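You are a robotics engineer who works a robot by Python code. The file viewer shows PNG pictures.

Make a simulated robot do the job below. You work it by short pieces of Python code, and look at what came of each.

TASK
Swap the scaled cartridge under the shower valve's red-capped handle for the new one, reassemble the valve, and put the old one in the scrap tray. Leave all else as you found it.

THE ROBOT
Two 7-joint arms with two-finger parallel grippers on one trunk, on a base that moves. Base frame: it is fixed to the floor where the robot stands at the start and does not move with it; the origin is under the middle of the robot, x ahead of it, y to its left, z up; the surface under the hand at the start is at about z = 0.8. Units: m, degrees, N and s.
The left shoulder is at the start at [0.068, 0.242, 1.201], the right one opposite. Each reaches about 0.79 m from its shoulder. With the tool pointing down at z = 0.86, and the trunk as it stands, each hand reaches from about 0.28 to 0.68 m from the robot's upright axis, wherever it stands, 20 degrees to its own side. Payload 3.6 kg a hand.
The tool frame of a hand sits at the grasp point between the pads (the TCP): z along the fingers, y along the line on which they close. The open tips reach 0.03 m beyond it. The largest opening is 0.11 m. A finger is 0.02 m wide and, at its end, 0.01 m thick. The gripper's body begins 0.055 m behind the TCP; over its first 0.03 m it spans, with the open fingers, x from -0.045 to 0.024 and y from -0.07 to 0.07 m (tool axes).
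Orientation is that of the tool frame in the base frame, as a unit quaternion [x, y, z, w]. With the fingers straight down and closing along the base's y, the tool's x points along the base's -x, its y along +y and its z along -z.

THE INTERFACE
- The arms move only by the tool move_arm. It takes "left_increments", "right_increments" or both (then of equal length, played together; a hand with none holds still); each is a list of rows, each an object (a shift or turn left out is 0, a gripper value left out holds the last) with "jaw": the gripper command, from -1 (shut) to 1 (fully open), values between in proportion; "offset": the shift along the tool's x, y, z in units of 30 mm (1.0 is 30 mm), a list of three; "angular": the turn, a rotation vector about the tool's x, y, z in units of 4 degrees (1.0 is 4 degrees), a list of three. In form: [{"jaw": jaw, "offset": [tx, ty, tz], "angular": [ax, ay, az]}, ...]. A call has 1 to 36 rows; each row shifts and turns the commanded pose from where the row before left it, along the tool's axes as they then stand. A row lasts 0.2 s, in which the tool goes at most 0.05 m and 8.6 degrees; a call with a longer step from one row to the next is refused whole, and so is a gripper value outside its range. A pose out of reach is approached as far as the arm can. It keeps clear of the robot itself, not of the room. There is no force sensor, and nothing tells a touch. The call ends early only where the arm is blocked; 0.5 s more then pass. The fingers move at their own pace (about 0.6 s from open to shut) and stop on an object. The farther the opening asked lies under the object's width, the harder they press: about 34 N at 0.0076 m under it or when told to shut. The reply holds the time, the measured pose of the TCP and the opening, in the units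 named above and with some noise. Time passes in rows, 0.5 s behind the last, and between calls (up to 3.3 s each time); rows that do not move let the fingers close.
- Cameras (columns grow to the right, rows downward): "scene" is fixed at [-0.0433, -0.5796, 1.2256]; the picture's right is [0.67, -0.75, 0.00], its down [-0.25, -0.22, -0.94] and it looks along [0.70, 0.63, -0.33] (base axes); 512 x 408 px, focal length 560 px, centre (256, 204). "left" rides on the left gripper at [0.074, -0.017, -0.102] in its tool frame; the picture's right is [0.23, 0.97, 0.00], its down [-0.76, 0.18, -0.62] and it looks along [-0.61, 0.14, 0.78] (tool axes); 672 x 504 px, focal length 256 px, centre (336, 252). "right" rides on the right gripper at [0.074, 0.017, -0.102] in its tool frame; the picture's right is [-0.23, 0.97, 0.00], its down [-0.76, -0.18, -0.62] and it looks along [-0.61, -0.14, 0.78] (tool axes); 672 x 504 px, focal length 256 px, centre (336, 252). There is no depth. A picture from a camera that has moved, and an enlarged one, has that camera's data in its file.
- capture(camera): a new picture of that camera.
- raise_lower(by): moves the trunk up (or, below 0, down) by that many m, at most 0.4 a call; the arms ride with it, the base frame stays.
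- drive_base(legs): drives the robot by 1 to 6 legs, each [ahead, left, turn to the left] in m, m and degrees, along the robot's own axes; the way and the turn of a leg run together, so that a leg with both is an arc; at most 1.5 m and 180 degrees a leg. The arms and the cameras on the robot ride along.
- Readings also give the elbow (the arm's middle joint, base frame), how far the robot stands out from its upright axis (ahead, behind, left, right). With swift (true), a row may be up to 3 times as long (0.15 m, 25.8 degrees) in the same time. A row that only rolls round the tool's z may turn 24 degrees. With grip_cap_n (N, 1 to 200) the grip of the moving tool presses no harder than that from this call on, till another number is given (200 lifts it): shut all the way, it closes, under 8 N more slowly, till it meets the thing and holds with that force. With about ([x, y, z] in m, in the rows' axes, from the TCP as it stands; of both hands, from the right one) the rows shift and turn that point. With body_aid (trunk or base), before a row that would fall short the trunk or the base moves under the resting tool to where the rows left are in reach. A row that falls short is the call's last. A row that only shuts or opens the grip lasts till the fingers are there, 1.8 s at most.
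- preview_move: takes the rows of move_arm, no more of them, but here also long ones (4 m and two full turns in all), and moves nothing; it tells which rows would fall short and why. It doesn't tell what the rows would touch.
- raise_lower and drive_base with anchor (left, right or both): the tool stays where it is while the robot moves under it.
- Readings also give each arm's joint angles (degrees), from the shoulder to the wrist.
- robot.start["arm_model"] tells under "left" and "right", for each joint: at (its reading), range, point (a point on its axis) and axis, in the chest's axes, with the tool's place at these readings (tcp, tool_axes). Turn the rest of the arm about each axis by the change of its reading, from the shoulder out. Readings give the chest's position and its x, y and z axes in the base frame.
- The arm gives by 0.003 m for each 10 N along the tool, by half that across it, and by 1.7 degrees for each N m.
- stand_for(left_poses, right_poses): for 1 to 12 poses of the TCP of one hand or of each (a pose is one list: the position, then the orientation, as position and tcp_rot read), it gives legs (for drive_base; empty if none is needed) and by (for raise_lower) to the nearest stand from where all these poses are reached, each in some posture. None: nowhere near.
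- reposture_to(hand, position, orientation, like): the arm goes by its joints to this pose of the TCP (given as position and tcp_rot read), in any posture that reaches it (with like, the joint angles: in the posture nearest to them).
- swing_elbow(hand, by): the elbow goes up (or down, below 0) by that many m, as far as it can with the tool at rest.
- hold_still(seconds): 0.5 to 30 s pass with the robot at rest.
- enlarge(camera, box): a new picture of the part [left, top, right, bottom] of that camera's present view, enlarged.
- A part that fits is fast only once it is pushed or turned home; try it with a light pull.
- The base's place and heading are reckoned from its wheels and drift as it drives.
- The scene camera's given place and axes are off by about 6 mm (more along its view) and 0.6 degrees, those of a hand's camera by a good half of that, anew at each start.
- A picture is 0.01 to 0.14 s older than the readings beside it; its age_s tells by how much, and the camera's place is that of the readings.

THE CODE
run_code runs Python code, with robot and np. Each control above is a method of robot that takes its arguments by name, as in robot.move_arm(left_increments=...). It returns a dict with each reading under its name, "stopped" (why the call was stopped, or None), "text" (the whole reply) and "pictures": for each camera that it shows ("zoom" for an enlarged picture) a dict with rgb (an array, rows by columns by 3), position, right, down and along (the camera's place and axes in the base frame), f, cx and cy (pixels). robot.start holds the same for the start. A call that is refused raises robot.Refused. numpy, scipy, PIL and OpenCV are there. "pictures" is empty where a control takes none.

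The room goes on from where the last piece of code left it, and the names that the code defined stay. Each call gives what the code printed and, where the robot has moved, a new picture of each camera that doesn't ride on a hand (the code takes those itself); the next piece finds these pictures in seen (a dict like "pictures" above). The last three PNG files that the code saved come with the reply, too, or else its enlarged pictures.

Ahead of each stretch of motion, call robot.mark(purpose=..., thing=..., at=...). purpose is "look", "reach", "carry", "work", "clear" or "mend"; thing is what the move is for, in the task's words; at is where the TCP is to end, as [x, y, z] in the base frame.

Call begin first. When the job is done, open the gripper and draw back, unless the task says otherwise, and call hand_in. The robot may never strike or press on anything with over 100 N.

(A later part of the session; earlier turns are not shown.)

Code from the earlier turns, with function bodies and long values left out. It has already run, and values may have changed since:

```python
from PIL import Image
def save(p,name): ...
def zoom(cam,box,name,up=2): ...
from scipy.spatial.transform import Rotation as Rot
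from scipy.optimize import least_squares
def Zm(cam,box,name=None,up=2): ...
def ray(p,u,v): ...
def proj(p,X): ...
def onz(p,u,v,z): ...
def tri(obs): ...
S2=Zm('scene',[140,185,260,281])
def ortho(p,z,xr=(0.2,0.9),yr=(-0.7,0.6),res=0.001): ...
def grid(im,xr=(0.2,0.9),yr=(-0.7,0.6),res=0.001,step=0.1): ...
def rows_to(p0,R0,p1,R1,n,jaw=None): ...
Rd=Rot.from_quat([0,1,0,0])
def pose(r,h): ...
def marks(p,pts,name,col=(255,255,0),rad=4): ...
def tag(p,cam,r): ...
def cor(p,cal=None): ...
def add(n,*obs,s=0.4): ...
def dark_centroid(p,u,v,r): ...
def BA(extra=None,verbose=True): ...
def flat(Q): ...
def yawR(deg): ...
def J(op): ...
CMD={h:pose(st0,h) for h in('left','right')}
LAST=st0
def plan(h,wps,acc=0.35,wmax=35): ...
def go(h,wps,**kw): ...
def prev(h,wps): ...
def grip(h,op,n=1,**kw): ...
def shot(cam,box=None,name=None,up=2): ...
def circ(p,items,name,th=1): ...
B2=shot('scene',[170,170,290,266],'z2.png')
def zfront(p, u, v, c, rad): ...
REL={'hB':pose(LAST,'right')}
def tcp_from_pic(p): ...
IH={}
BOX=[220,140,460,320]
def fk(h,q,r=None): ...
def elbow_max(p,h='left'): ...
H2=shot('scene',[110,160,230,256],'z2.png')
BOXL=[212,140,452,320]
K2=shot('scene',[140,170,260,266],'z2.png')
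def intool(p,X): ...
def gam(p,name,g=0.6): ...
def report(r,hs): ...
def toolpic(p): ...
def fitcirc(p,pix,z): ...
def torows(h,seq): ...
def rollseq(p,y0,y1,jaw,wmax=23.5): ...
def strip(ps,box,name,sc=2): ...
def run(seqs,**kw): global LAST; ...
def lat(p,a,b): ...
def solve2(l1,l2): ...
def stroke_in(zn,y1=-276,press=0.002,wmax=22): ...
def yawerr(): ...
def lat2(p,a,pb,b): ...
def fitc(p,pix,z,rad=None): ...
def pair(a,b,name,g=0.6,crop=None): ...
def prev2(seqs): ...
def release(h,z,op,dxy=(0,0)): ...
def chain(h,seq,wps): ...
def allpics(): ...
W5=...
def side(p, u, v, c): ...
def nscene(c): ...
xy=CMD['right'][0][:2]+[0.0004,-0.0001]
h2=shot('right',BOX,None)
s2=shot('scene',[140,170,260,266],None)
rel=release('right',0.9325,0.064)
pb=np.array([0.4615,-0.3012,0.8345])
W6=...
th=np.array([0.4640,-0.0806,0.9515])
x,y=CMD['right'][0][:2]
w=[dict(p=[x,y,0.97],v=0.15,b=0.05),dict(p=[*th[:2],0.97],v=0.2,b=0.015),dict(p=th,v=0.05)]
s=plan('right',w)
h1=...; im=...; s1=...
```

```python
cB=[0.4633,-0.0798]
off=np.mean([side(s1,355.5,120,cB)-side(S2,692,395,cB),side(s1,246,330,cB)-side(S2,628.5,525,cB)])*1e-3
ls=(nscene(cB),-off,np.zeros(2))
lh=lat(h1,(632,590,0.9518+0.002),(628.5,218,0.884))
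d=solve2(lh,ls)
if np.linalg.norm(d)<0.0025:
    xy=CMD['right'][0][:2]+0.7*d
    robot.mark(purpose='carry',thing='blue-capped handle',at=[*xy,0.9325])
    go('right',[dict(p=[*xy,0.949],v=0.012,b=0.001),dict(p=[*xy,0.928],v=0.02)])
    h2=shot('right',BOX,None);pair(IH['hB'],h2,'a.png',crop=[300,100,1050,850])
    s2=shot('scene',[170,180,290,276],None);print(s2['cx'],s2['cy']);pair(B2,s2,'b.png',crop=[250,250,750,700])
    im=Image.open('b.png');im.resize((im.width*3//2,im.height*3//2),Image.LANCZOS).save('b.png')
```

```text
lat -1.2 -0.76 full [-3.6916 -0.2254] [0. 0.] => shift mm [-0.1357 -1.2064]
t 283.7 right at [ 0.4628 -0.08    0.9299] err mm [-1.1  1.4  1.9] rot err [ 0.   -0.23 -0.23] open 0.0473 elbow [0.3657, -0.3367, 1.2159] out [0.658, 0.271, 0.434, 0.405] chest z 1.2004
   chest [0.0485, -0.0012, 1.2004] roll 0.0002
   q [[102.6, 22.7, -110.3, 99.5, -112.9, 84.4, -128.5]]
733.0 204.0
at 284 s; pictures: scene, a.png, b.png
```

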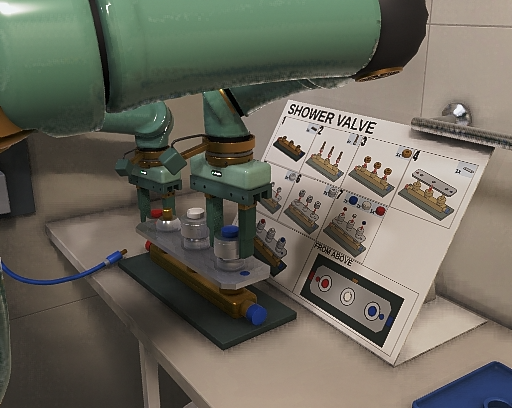

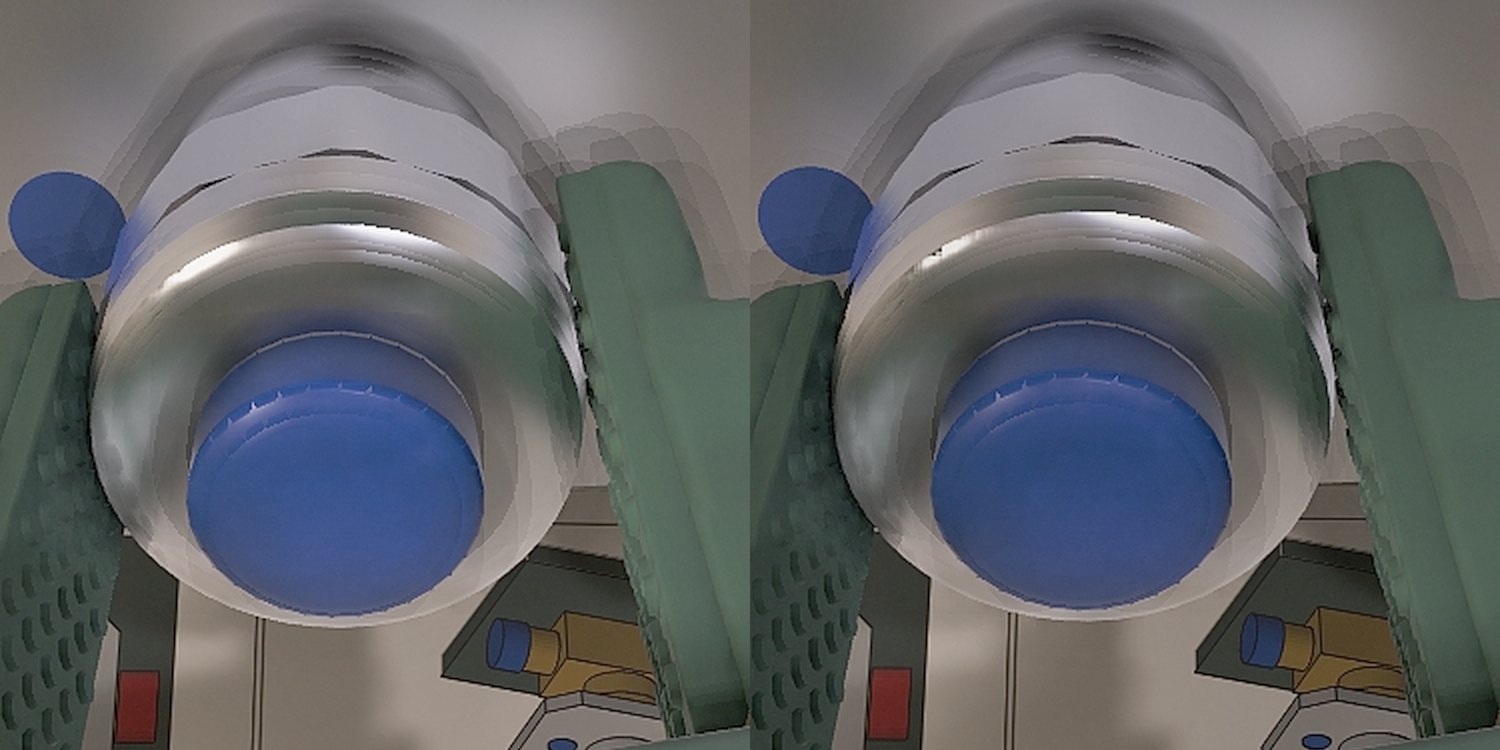

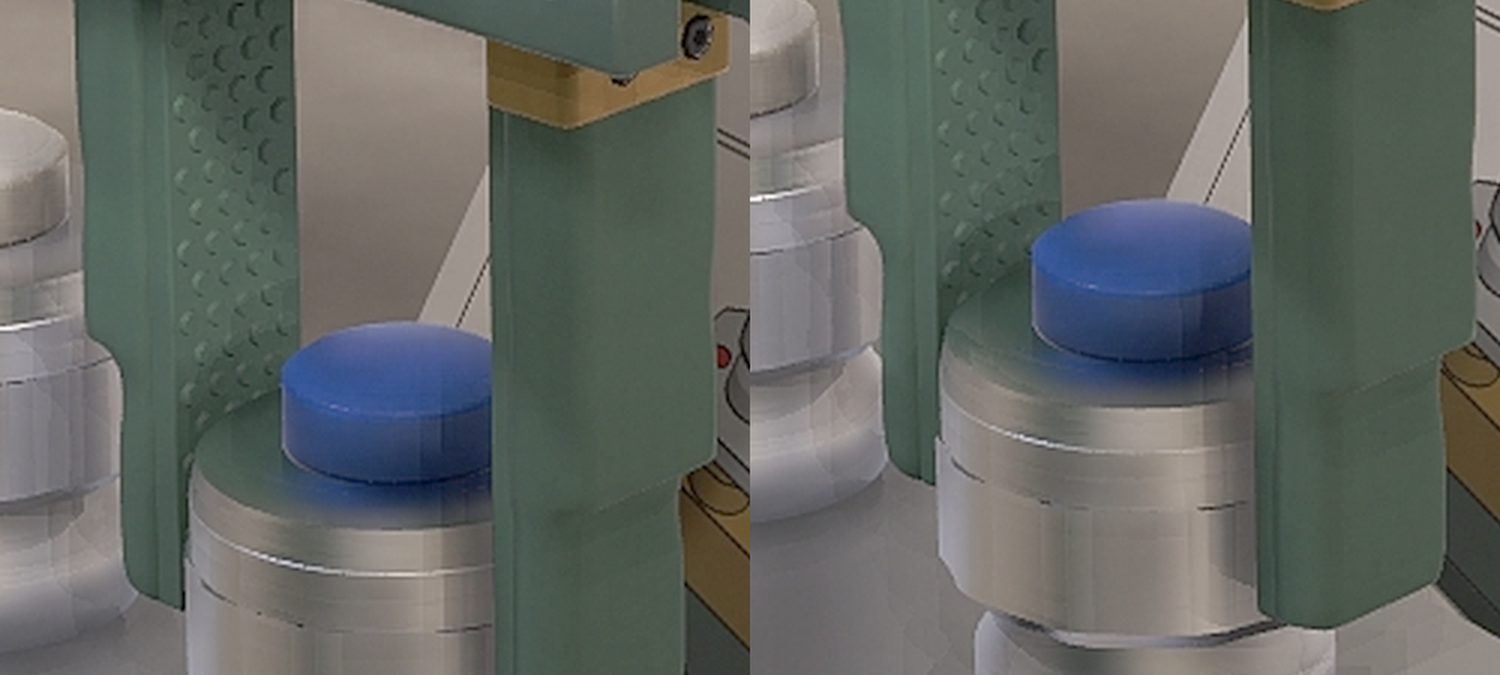

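```python
robot.mark(purpose='clear',thing='blue-capped handle',at=[0.464,-0.0814,0.975])
rel=release('right',0.9305,0.064);run({'right':rel})
s3=shot('scene',[140,185,260,281],None);print(s3['cx'],s3['cy'],S2['cx'],S2['cy'])
pair(S2,s3,'a.png',crop=[320,170,640,580])
im=Image.open('a.png');im.resize((im.width*2,im.height*2),Image.LANCZOS).save('a.png')
pair(S2,s3,'b.png',crop=[610,310,930,760])
im=Image.open('b.png');im.resize((im.width*2,im.height*2),Image.LANCZOS).save('b.png')
```

```text
t 284.6 right at [ 0.4611 -0.0801  0.9297] err mm [-2.8  1.3 -0.8] rot err [ 0.   -0.11 -0.23] open 0.0642 elbow [0.3633, -0.3344, 1.2135] out [0.658, 0.271, 0.434, 0.405] chest z 1.2002
   chest [0.0488, -0.0013, 1.2002] roll 0.0003
   q [[102.5, 22.8, -110.4, 99.8, -113.1, 84.3, -128.2]]
988.0 161.6 988.0 161.6
at 285 s; pictures: scene, a.png, b.png
```

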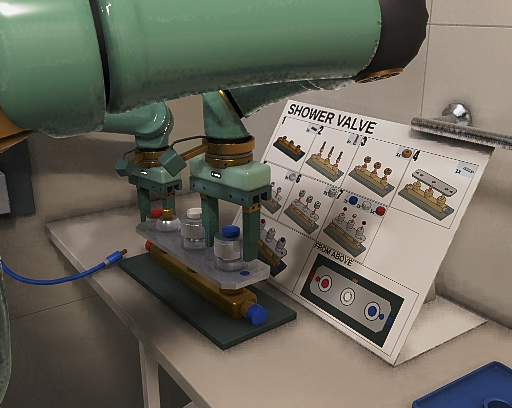

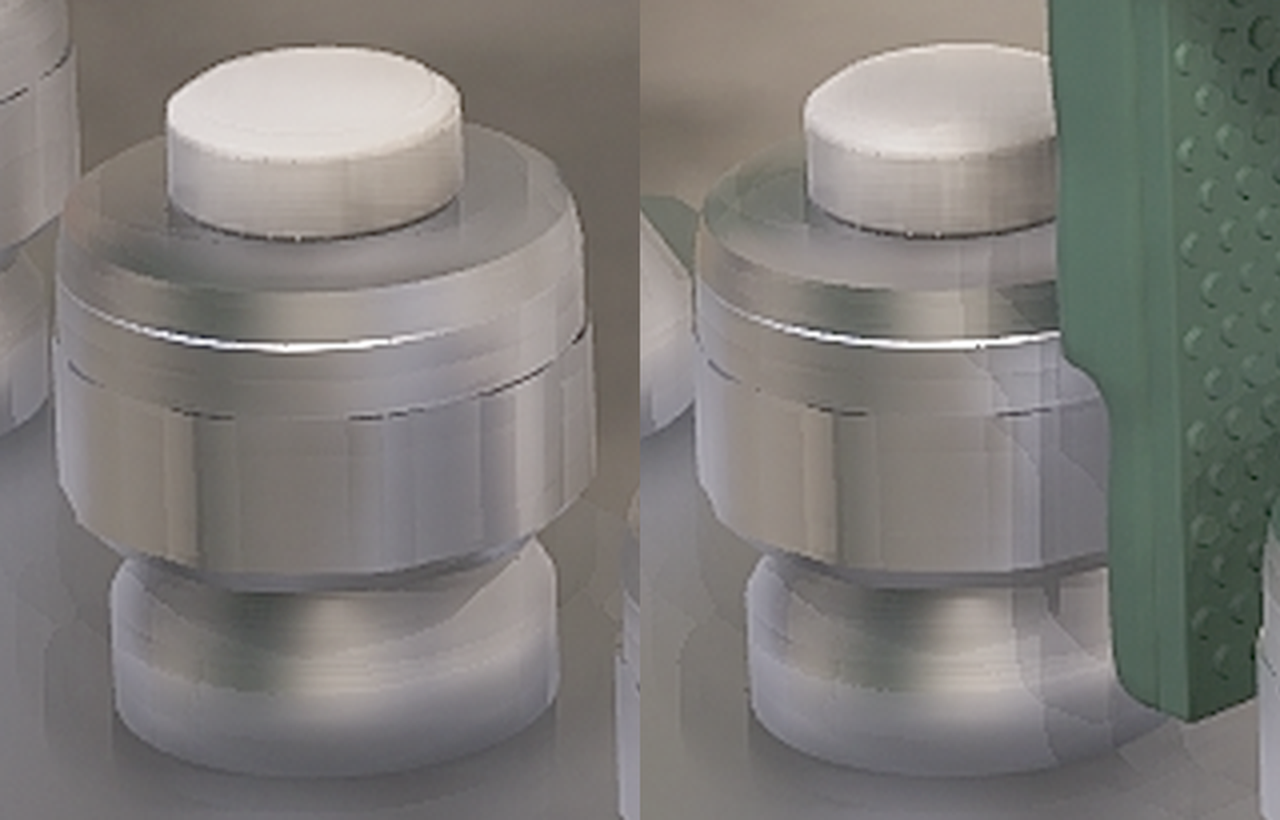

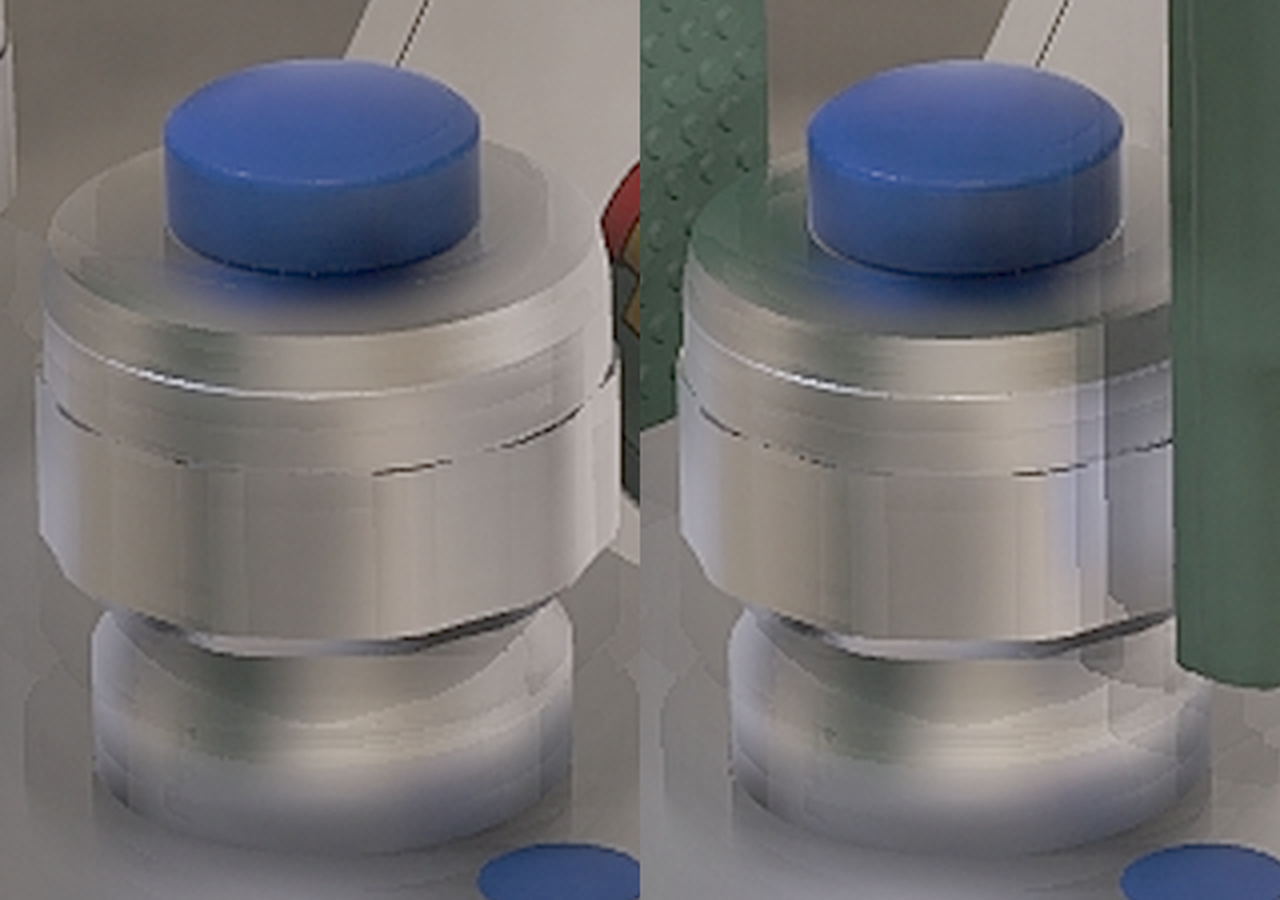

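```python
import json;print(json.dumps(robot.start['arm_model']['left'])[:2500])
print(LAST['text'])
s4=shot('scene',[0,60,200,220],None);gam(s4,'a.png')
```

```text
{"at": [82.05, 30.62, -70.58, 98.81, 124.63, -129.17, 111.07], "range": [[-66.0, 170.0], [-23.0, 147.0], [-147.0, 147.0], [2.0, 144.0], [-164.0, 164.0], [-164.0, 164.0], [-172.0, 172.0]], "point": [[0.0193, 0.1737, 0.0002], [0.0193, 0.2417, 0.0002], [0.0991, 0.2894, -0.0109], [0.3004, 0.377, -0.0291], [0.3628, 0.3069, -0.0057], [0.4382, 0.1346, 0.0487], [0.4456, 0.1345, -0.0058]], "axis": [[0.0, -1.0, 0.0], [0.1378, 0.0, 0.9905], [-0.8523, -0.5094, 0.1186], [0.0378, -0.2861, -0.9575], [-0.385, 0.88, -0.2781], [-0.8682, 0.3108, 0.3869], [-0.1344, 0.0005, 0.9909]], "slides": [false, false, false, false, false, false, false], "tcp": [0.4637, 0.1345, -0.1396], "tool_axes": [[-0.9909, -0.0009, -0.1344], [-0.0008, 1.0, -0.0006], [0.1344, -0.0005, -0.9909]]}
time_s: 284.6
left_position: [0.5991, 0.2642, 0.8352]
left_tcp_rot: [0.0, 1.0, 0.001, 0.0]
left_opening: 0.0637
left_joint angles: [70.5, 27.3, -69.0, 55.5, 96.2, -99.3, 55.8]
left_elbow: [0.3328, 0.3612, 1.0743]
right_position: [0.4611, -0.0801, 0.9297]
right_tcp_rot: [0.002, 1.0, 0.0, 0.001]
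right_opening: 0.0642
right_joint angles: [102.5, 22.8, -110.4, 99.8, -113.1, 84.3, -128.2]
right_elbow: [0.3633, -0.3344, 1.2135]
right joints allow a turn about the tool's z of: [330.0, -40.0]
trunk travel left (down, up): [-0.316, 0.447]
robot x, y, heading: [0.0012, -0.0024, 0.2]
stands out: [0.658, 0.271, 0.434, 0.405]
chest position: [0.0488, -0.0013, 1.2002]
chest axes: [[0.9908, 0.0, -0.1353], [0.0, 1.0, 0.0003], [0.1353, -0.0003, 0.9908]]
at 285 s; pictures: a.png
```

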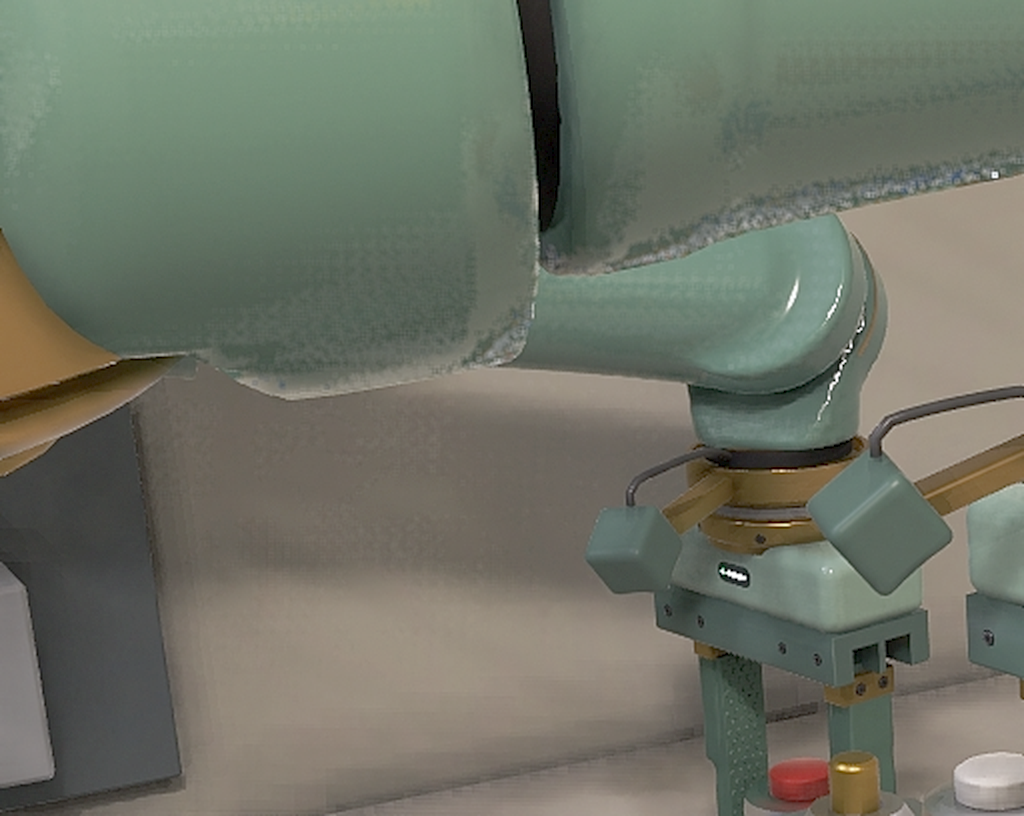

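```python
AM=robot.start['arm_model']
def fk(h,q,r=None):
    r=r or LAST;m=AM[h];A=np.array(r['chest axes']).T;c=np.array(r['chest position'])
    R=Rot.identity();t=np.zeros(3);pts=[];axs=[]
    for i in range(7):
        p=R.apply(m['point'][i])+t;a=R.apply(m['axis'][i]);a/=np.linalg.norm(a);pts.append(c+A@p);axs.append(A@a)
        D=Rot.from_rotvec(a*np.radians(q[i]-m['at'][i]));R=D*R;t=D.apply(t-p)+p
    T=A@R.as_matrix()@np.array(m['tool_axes']).T
    return c+A@(R.apply(m['tcp'])+t),Rot.from_matrix(T),np.array(pts),np.array(axs)
p,R,pts,axs=fk('left',LAST['left_joint angles']);print(p,R.as_quat(),pts)
wn=np.array([0.213,0.977,0])
def swiv(pts):
    S,E,W=pts[1],pts[3],pts[5];n=(W-S)/np.linalg.norm(W-S);dn=np.array([0,0,-1.])-n*(-n[2]);dn/=np.linalg.norm(dn);sd=np.cross(n,dn)
    e=E-S-n*((E-S)@n);return np.degrees(np.arctan2(e@sd,e@dn))
for q in ([71.4,19.0,-72.0,53.1,95.1,-98.8,62.3],[81.8,25.3,-79.7,93.8,114.6,-115.9,105.3],[77.1,24.6,-79.9,91.4,107.9,-112.1,101.5],LAST['left_joint angles'],[66.1,8.3,-69.2,83.1,99.9,-123.9,9.1]):
    p,R,pts,_=fk('left',q);print(p.round(3),pts[3].round(3),round(swiv(pts),1),round(0.555-pts[3]@wn-0.073,3))
def ik(h,p,R,q0,sw=None,r=None):
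    rg=np.array(AM[h]['range'])
    def f(q):
        P,Q,pts,_=fk(h,q,r);e=[*(P-p)*1000,*np.degrees((Q*R.inv()).as_rotvec())*3]
        return np.r_[e,[0.5*(swiv(pts)-sw)] if sw is not None else 0.01*(q-np.array(q0))]
    s=least_squares(f,np.clip(q0,rg[:,0]+.01,rg[:,1]-.01),bounds=(rg[:,0],rg[:,1]));return s.x,np.abs(s.fun[:6]).max()
for sw in (swiv(fk('left',LAST['left_joint angles'])[2]),45,30):
    print('swivel',sw)
    for P_ in ([0.6,0.265,0.836],[0.6,0.265,0.885],[0.6,0.22,0.88],[0.59,0.19,0.955],[0.56,0.16,0.97],[0.494,0.097,0.97]):
        q,e=ik('left',np.array(P_),Rd,LAST['left_joint angles'],sw);E=fk('left',q)[2][3];print('  ',P_,E.round(3),round(0.555-E@wn-0.073,3),q.round(0),round(e,2))
```

```text
[0.5987 0.2628 0.8354] [0.0002 1.     0.0018 0.0005] [[0.0679 0.1724 1.1978]
 [0.0679 0.2404 1.1979]
 [0.1419 0.2834 1.1598]
 [0.3303 0.3594 1.0746]
 [0.4229 0.345  1.0508]
 [0.5985 0.2621 1.0254]
 [0.5986 0.2622 0.9704]]
[0.598 0.189 0.828] [0.344 0.316 1.071] 71.2 0.1
[0.491 0.095 0.946] [0.352 0.348 1.122] 77.5 0.067
[0.493 0.096 0.907] [0.346 0.344 1.098] 76.1 0.072
[0.599 0.263 0.835] [0.33  0.359 1.075] 72.2 0.061
[0.478 0.006 0.885] [0.34  0.259 1.043] 58.3 0.157
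swivel 72.17864665850487
   [0.6, 0.265, 0.836] [0.331 0.359 1.075] 0.061 [ 71.  27. -69.  55.  96. -99.  55.] 0.0
   [0.6, 0.265, 0.885] [0.332 0.374 1.096] 0.046 [  74.   30.  -69.   61.  102. -107.   61.] 0.0
   [0.6, 0.22, 0.88] [0.342 0.35  1.093] 0.067 [  75.   25.  -71.   61.  101. -106.   66.] 0.0
   [0.59, 0.19, 0.955] [0.351 0.353 1.126] 0.063 [  82.   26.  -71.   69.  112. -118.   79.] 0.0
   [0.56, 0.16, 0.97] [0.35  0.357 1.127] 0.059 [  82.   27.  -71.   79.  116. -122.   91.] 0.0
   [0.494, 0.097, 0.97] [0.352 0.345 1.117] 0.07 [  80.   25.  -73.   94.  118. -125.  110.] 0.0
swivel 45
   [0.6, 0.265, 0.836] [0.318 0.331 1.033] 0.091 [  60.   20.  -40.   55.   80. -114.   55.] 0.0
   [0.6, 0.265, 0.885] [0.322 0.342 1.046] 0.079 [  63.   22.  -39.   61.   88. -124.   63.] 0.0
   [0.6, 0.22, 0.88] [0.329 0.319 1.044] 0.1 [  63.   18.  -42.   61.   87. -123.   67.] 0.0
   [0.59, 0.19, 0.955] [0.342 0.318 1.067] 0.099 [  68.   18.  -43.   69.  103. -141.   87.] 0.0
   [0.56, 0.16, 0.97] [0.338 0.317 1.059] 0.101 [  67.   18.  -44.   79.  114. -151.  103.] 0.0
   [0.494, 0.097, 0.97] [0.331 0.303 1.039] 0.115 [  63.   16.  -48.   94.  129. -164.  131.] 0.1
swivel 30
   [0.6, 0.265, 0.836] [0.314 0.308 1.016] 0.114 [  56.   15.  -26.   55.   70. -120.   52.] 0.0
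   [0.6, 0.265, 0.885] [0.319 0.316 1.026] 0.106 [  58.   16.  -25.   61.   79. -132.   62.] 0.0
   [0.6, 0.22, 0.88] [0.324 0.294 1.025] 0.126 [  59.   12.  -28.   61.   78. -131.   66.] 0.0
   [0.59, 0.19, 0.955] [0.337 0.288 1.044] 0.129 [  63.   11.  -29.   69.   99. -155.   90.] 0.0
   [0.56, 0.16, 0.97] [0.334 0.298 1.042] 0.12 [  63.   14.  -36.   79.  116. -164.  110.] 0.6
   [0.494, 0.097, 0.97] [0.329 0.303 1.037] 0.116 [  62.   15.  -48.   94.  128. -164.  131.] 1.54
at 285 s; pictures: none, as the robot has not moved
```

```python
robot.mark(purpose='reach',thing='red-capped handle',at=[0.60,0.265,0.836])
r=robot.swing_elbow(hand='left',by=-0.03);LAST=r;print(r['text'])
print(swiv(fk('left',LAST['left_joint angles'])[2]))
l1=shot('left',BOXL,None);pair(IH['hR'],l1,'a.png',crop=[300,150,1050,900])
```

```text
time_s: 285.5
left_position: [0.599, 0.2648, 0.8354]
left_tcp_rot: [0.0, 1.0, 0.0, -0.001]
left_opening: 0.0637
left_joint angles: [62.8, 23.1, -49.8, 54.9, 85.4, -108.8, 55.4]
left_elbow: [0.3232, 0.3449, 1.0481]
right_position: [0.4612, -0.0798, 0.9298]
right_tcp_rot: [0.002, 1.0, -0.001, 0.001]
right_opening: 0.0642
right_joint angles: [102.2, 22.7, -110.5, 99.5, -113.1, 84.1, -128.3]
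right_elbow: [0.3672, -0.3362, 1.2123]
trunk travel left (down, up): [-0.316, 0.447]
robot x, y, heading: [0.0012, -0.0024, 0.2]
stands out: [0.658, 0.271, 0.42, 0.405]
chest position: [0.049, -0.0001, 1.2028]
chest axes: [[0.991, 0.0001, -0.1338], [-0.0001, 1.0, 0.0], [0.1338, 0.0, 0.991]]
54.3289465187163
at 286 s; pictures: scene, a.png
```

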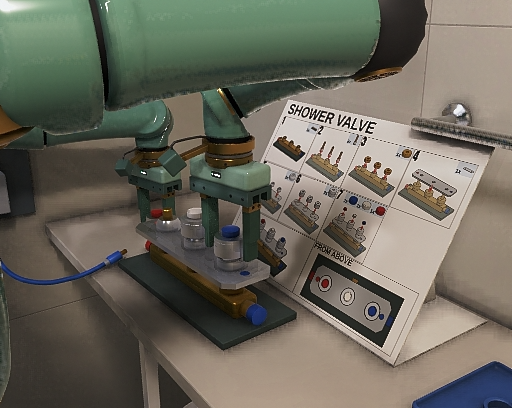

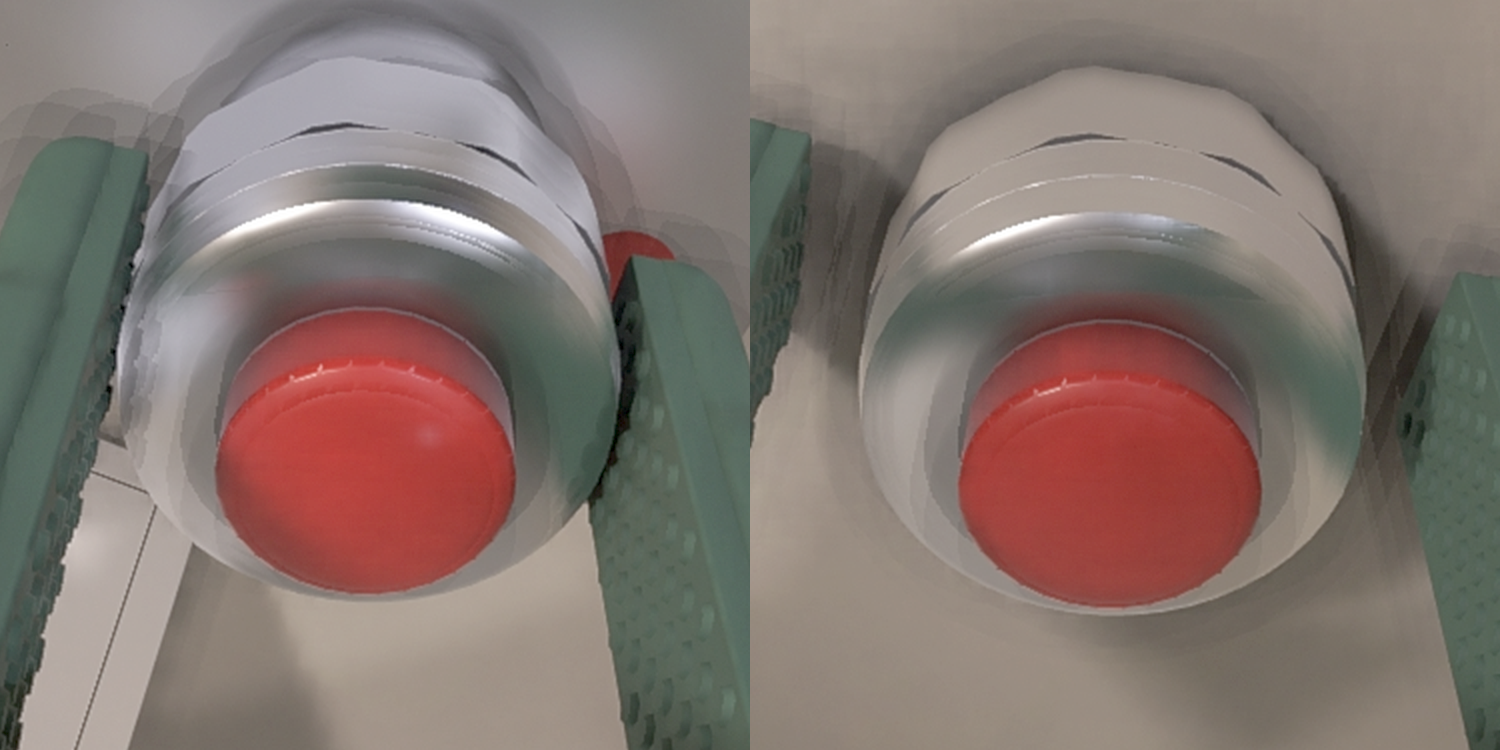

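```python
grip('left',0.0)
th=np.array([0.4923,0.0972,0.9515])
wl=[dict(p=[0.60,0.265,0.846],v=0.05,b=0.006),dict(p=[0.595,0.195,0.862],v=0.12,b=0.025),dict(p=[0.565,0.16,0.97],v=0.15,b=0.03),dict(p=[*th[:2],0.97],v=0.15,b=0.015),dict(p=th,v=0.05)]
x,y=CMD['right'][0][:2]
po=np.array([0.3655,-0.4305,0.870])
wr=[dict(p=[x,y,0.985],v=0.12,b=0.012),dict(p=[*po[:2],0.955],R=yawR(-30),op=0.04,v=0.2,b=0.04),dict(p=[*po[:2],0.912],v=0.1)]
sl,sr=plan('left',wl),plan('right',wr)
for i in range(max(len(sl),len(sr))): print(sl[min(i,len(sl)-1)][0].round(3),sr[min(i,len(sr)-1)][0].round(3))
if 'every row is in reach' in prev2({'left':sl,'right':sr}):
    robot.mark(purpose='carry',thing='red-capped handle',at=[*th[:2],0.9325])
    run({'left':sl,'right':sr})
    h1=shot('left',BOXL,None);gam(h1,'a.png')
    s1=shot('scene',[135,178,205,234],None);gam(s1,'b.png')
    W7=shot('right',None,None);gam(W7,'c.png')
```

```text
t 286.6 left at [0.5993 0.265  0.8357] err mm [-0.7  0.  -0.3] rot err [0.   0.23 0.  ] open 0.0468 elbow [0.322, 0.3419, 1.0469] out [0.659, 0.271, 0.419, 0.405] chest z 1.2029
   chest [0.0491, -0.0001, 1.2029] roll -0.0001
   q [[63.0, 23.0, -50.0, 54.7, 85.5, -108.9, 55.3]]
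[0.6   0.265 0.842] [ 0.464 -0.081  0.937]
[0.599 0.255 0.848] [ 0.464 -0.081  0.958]
[0.598 0.233 0.853] [ 0.463 -0.084  0.981]
[0.596 0.21  0.859] [ 0.455 -0.113  0.982]
[0.591 0.192 0.875] [ 0.444 -0.151  0.979]
[0.584 0.182 0.901] [ 0.434 -0.189  0.976]
[0.577 0.174 0.928] [ 0.423 -0.228  0.972]
[0.568 0.164 0.954] [ 0.412 -0.266  0.969]
[0.55  0.147 0.969] [ 0.401 -0.304  0.966]
[0.528 0.128 0.97 ] [ 0.39  -0.343  0.963]
[0.507 0.11  0.97 ] [ 0.379 -0.381  0.959]
[0.495 0.1   0.966] [ 0.371 -0.412  0.953]
[0.492 0.097 0.958] [ 0.367 -0.426  0.937]
[0.492 0.097 0.952] [ 0.366 -0.43   0.919]
[0.492 0.097 0.952] [ 0.366 -0.43   0.912]
every row is in reach
t 290.1 left at [0.4922 0.0966 0.9524] err mm [-0.1 -0.6  0.9] rot err [0.   0.23 0.  ] open 0.0468 elbow [0.3414, 0.333, 1.0768] out [0.549, 0.271, 0.407, 0.617] chest z 1.2023
t 290.1 right at [ 0.361  -0.4274  0.9133] err mm [-4.5  3.1  1.3] rot err [-0.22  0.06 -0.27] open 0.0401 elbow [0.1156, -0.5524, 1.1959] out [0.549, 0.271, 0.407, 0.617] chest z 1.2023
   chest [0.0491, -0.0003, 1.2023] roll 0.0001
   q [[71.3, 22.0, -64.4, 94.0, 115.4, -133.7, 112.6], [111.6, 85.9, -123.5, 117.8, -123.7, 86.0, -141.8]]
at 290 s; pictures: scene, a.png, b.png, c.png
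```

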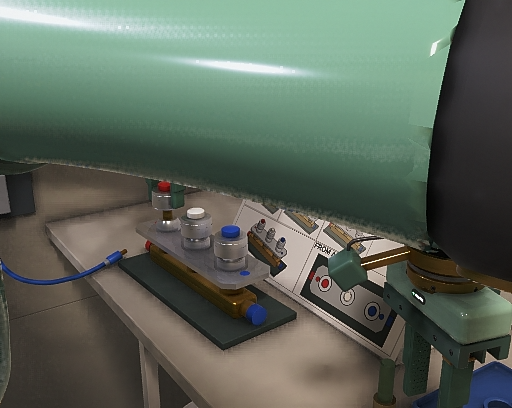

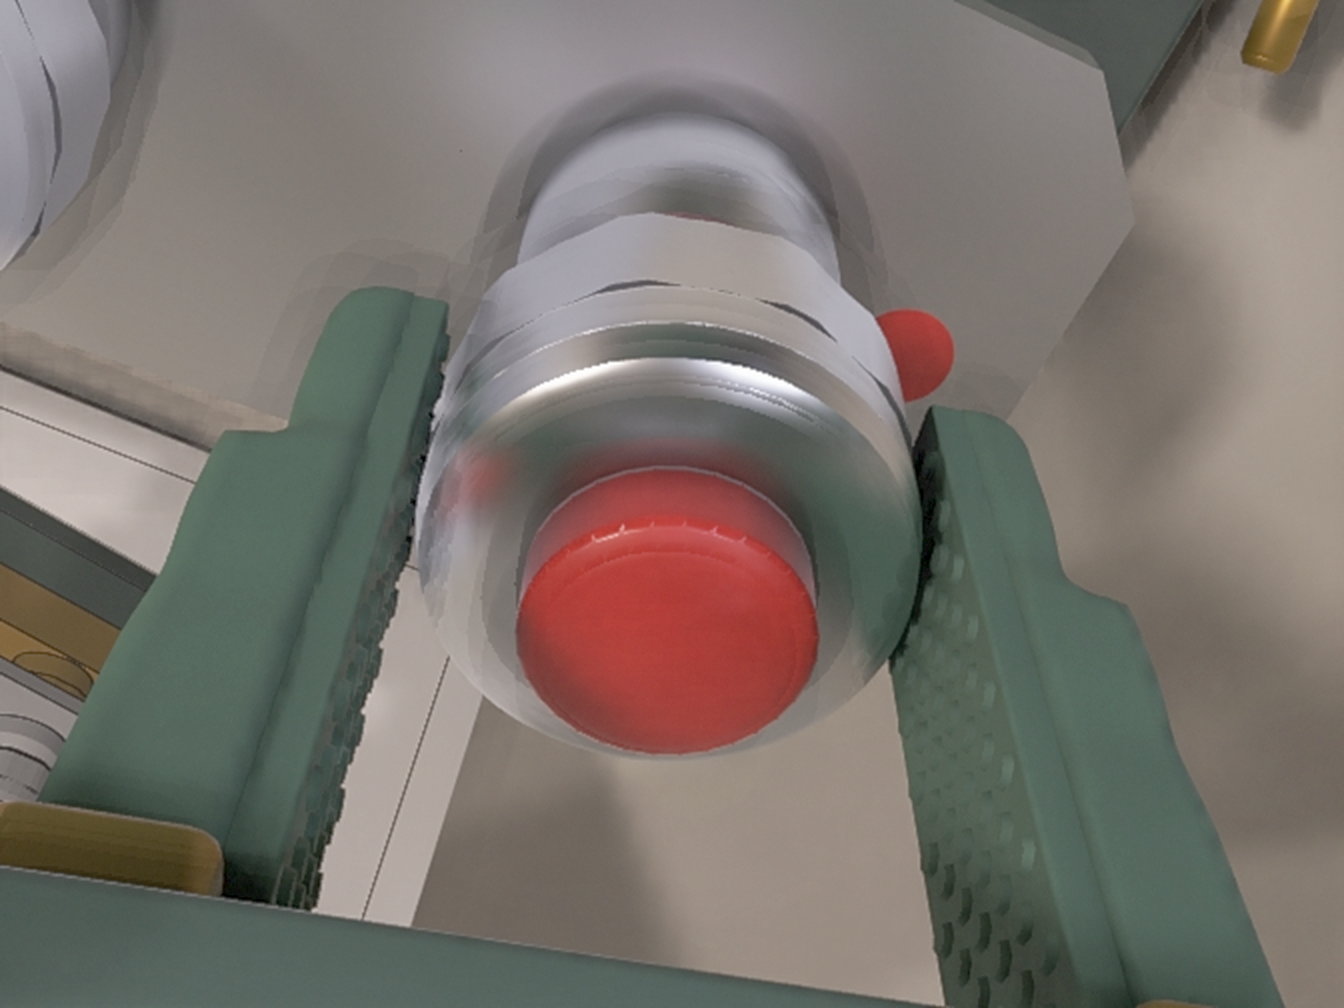

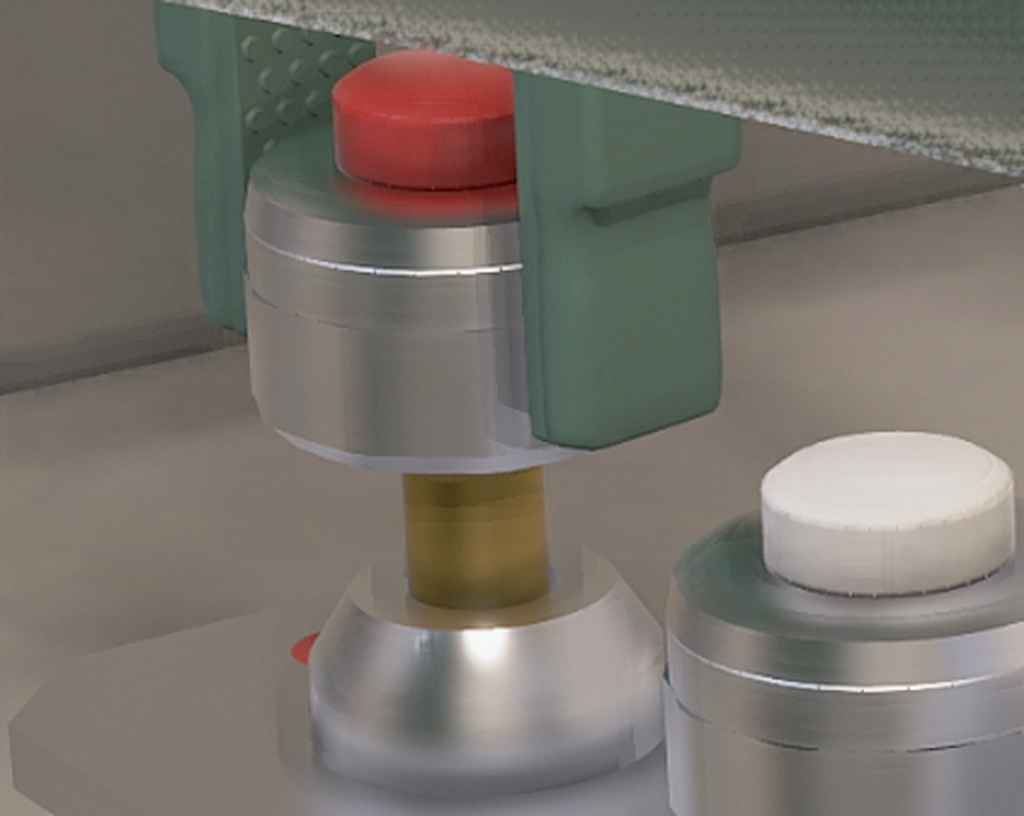

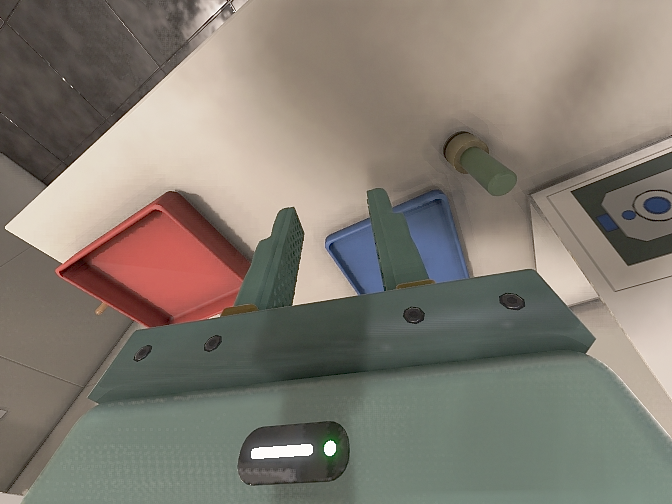

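```python
sc=shot('scene',[340,300,475,408],None);gam(sc,'a.png')
print('W7 base',onz(cor(W7),462,150,0.805),'top',onz(cor(W7),501,182,0.871))
print('W5 base',onz(cor(W5),115,213,0.805))
print('W6 base',onz(cor(W6),5,88,0.805))
print(proj(cor(sc),np.array([[0.365,-0.43,0.871],[0.365,-0.43,0.8]])))
z=shot('right',[400,100,560,220],None);gam(z,'b.png')
print(REL['old'][0],W7['position'],W7['along'],W7.keys())
```

```text
W7 base [ 0.4222 -0.3473  0.805 ] top [ 0.4187 -0.348   0.871 ]
W5 base [ 0.3631 -0.4243  0.805 ]
W6 base [ 0.3656 -0.4232  0.805 ]
[[ 681.3436  877.2783]
 [ 625.0663 1330.8106]]
[ 0.3637 -0.4295  0.8702] [ 0.3062 -0.3753  1.016 ] [ 0.4525 -0.4313 -0.7805] dict_keys(['position', 'right', 'down', 'along', 'f', 'cx', 'cy', 'age_s', 'rgb', 'cam', 'hands'])
at 290 s; pictures: a.png, b.png
```

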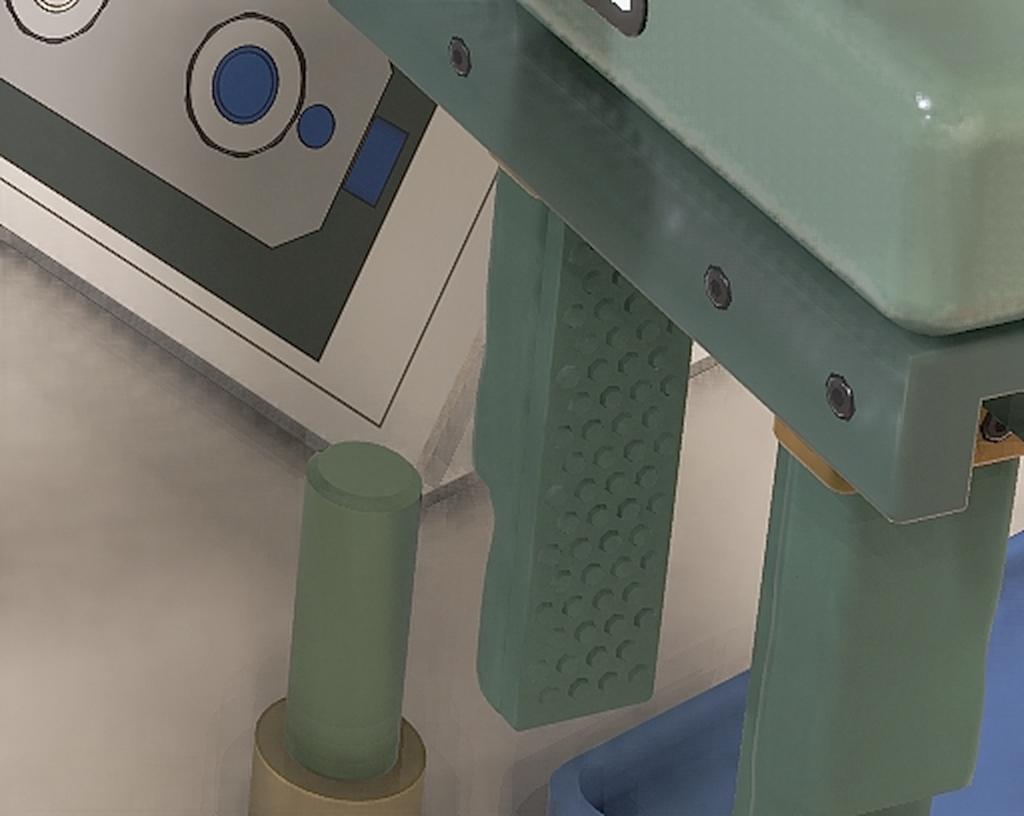

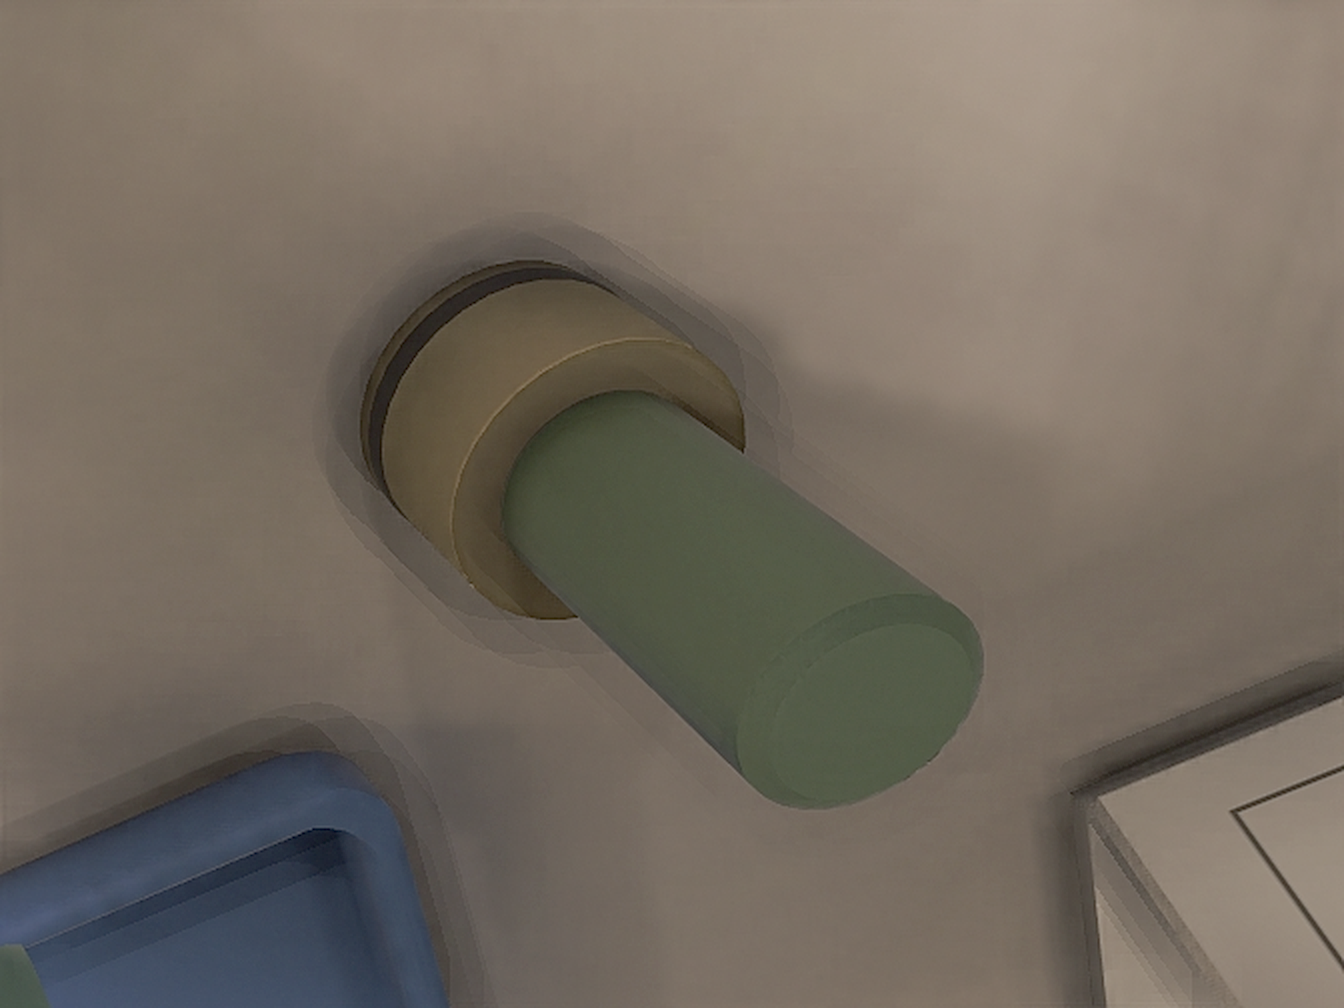

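```python
cR=[0.4950,0.0975]
ax=np.mean([side(s1,403,490,cR),side(s1,545,490,cR),side(s1,408,580,cR),side(s1,549,580,cR)]);print('stem',ax,side(s1,403,490,cR),side(s1,545,490,cR))
o1=side(s1,333,120,cR)-ax-13.19;o2=side(s1,246,290,cR)-ax-24.14;print(o1,o2)
ls=(nscene(cR),-np.mean([o1,o2])*1e-3,np.zeros(2))
print('sleeve',np.mean([side(s1,311,700,cR),side(s1,667,660,cR)])-ax)
lh=lat(h1,(668,636,0.9524+0.002),(679.5,255,0.884))
d=solve2(lh,ls)
```

```text
stem 0.4588188600409655 8.36153034533507 -7.54036623460159
-0.1489511417854601 -0.304848559937156
sleeve -0.5134081403061348
lat 0.28 0.23 full [-3.623  -0.4614] [0. 0.] => shift mm [-0.0786  0.2653]
at 290 s; pictures: none, as the robot has not moved
```

```python
xy=CMD['left'][0][:2]+[-0.0001,0.0003]
robot.mark(purpose='carry',thing='red-capped handle',at=[*xy,0.9325])
go('left',[dict(p=[*xy,0.928],v=0.02)])
h2=shot('left',BOXL,None);pair(IH['hR'],h2,'a.png',crop=[300,100,1050,850])
s2=shot('scene',[110,160,230,256],None);pair(H2,s2,'b.png',crop=[250,150,750,650])
im=Image.open('b.png');im.resize((im.width*3//2,im.height*3//2),Image.LANCZOS).save('b.png')
```

```text
t 291.9 left at [0.4928 0.0976 0.931 ] err mm [0.6 0.1 3. ] rot err [ 0.11 -0.11 -0.11] open 0.0468 elbow [0.3338, 0.3321, 1.0607] out [0.548, 0.271, 0.406, 0.617] chest z 1.2024
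   chest [0.0489, -0.0003, 1.2024] roll 0.0001
   q [[68.2, 21.8, -63.8, 93.3, 110.7, -131.6, 109.6]]
at 292 s; pictures: scene, a.png, b.png
```

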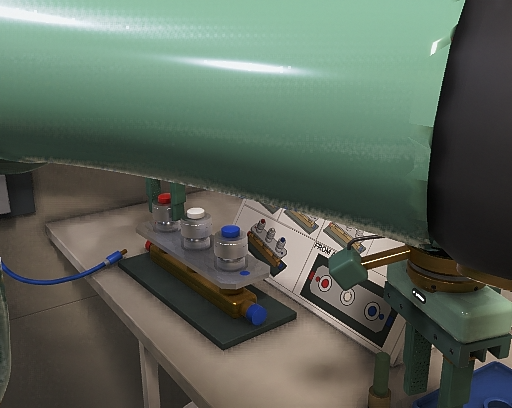

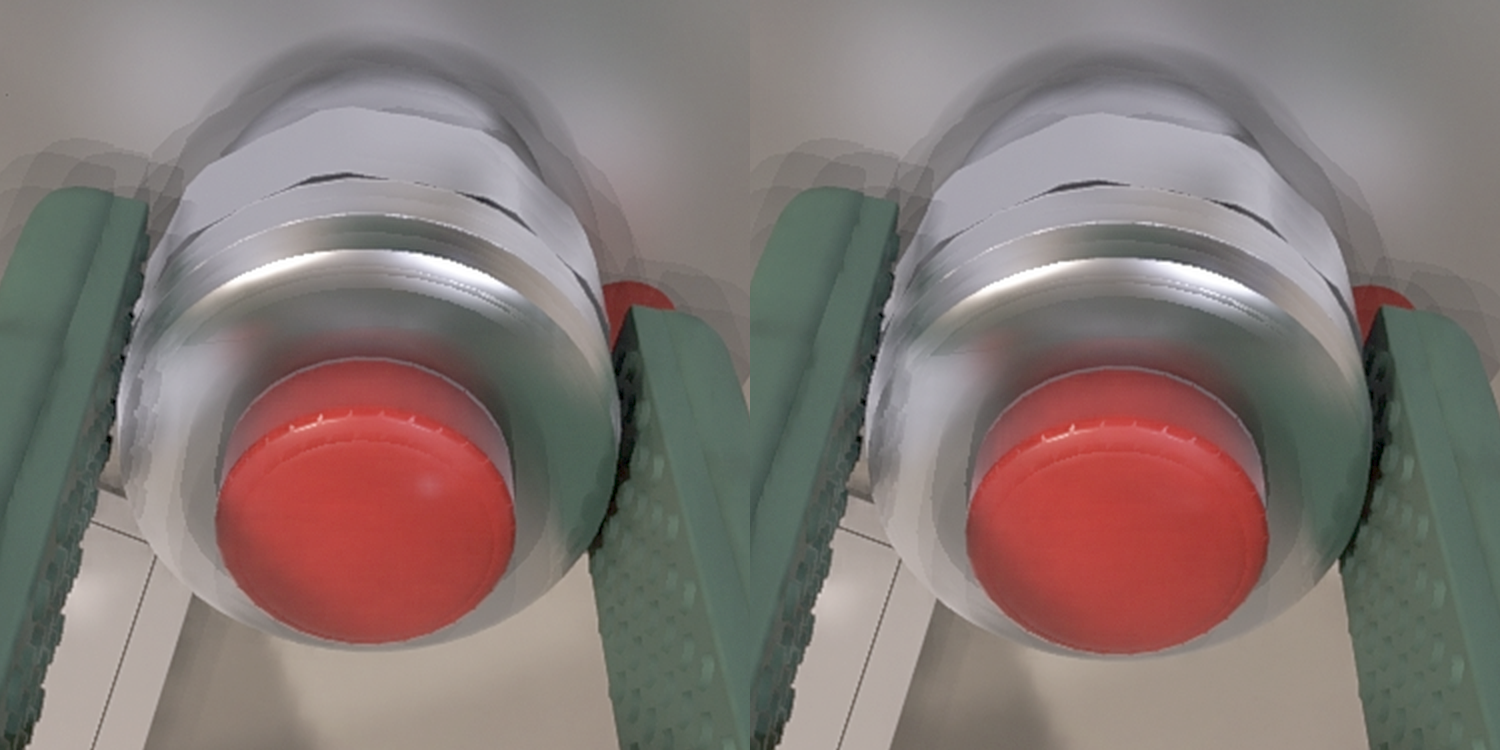

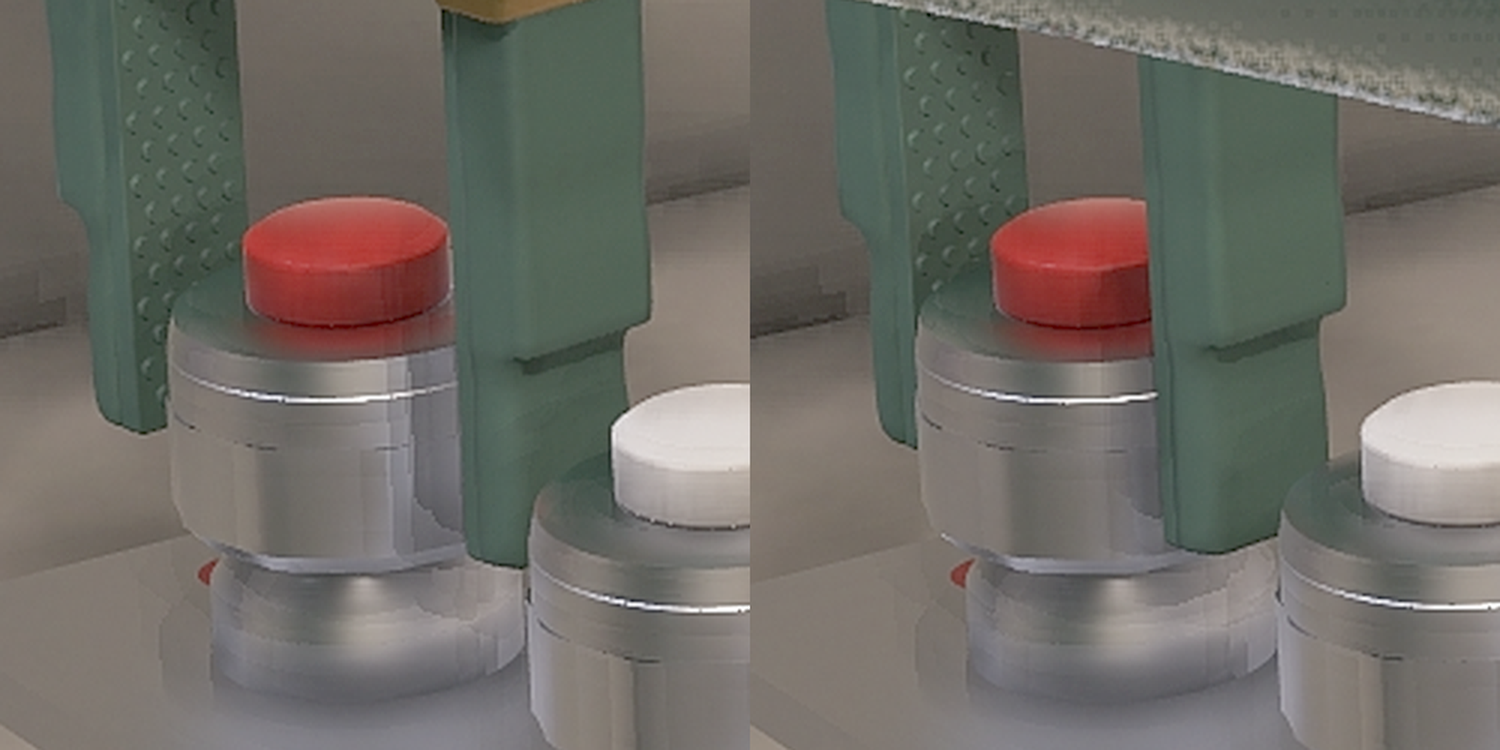

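```python
sc2=shot('scene',[340,300,475,408],None);gam(sc2,'a.png')
z2=shot('right',[400,100,560,220],None);gam(z2,'b.png')
tr=shot('right',[40,150,280,330],None);gam(tr,'c.png')
```

```text
at 292 s; pictures: a.png, b.png, c.png
```

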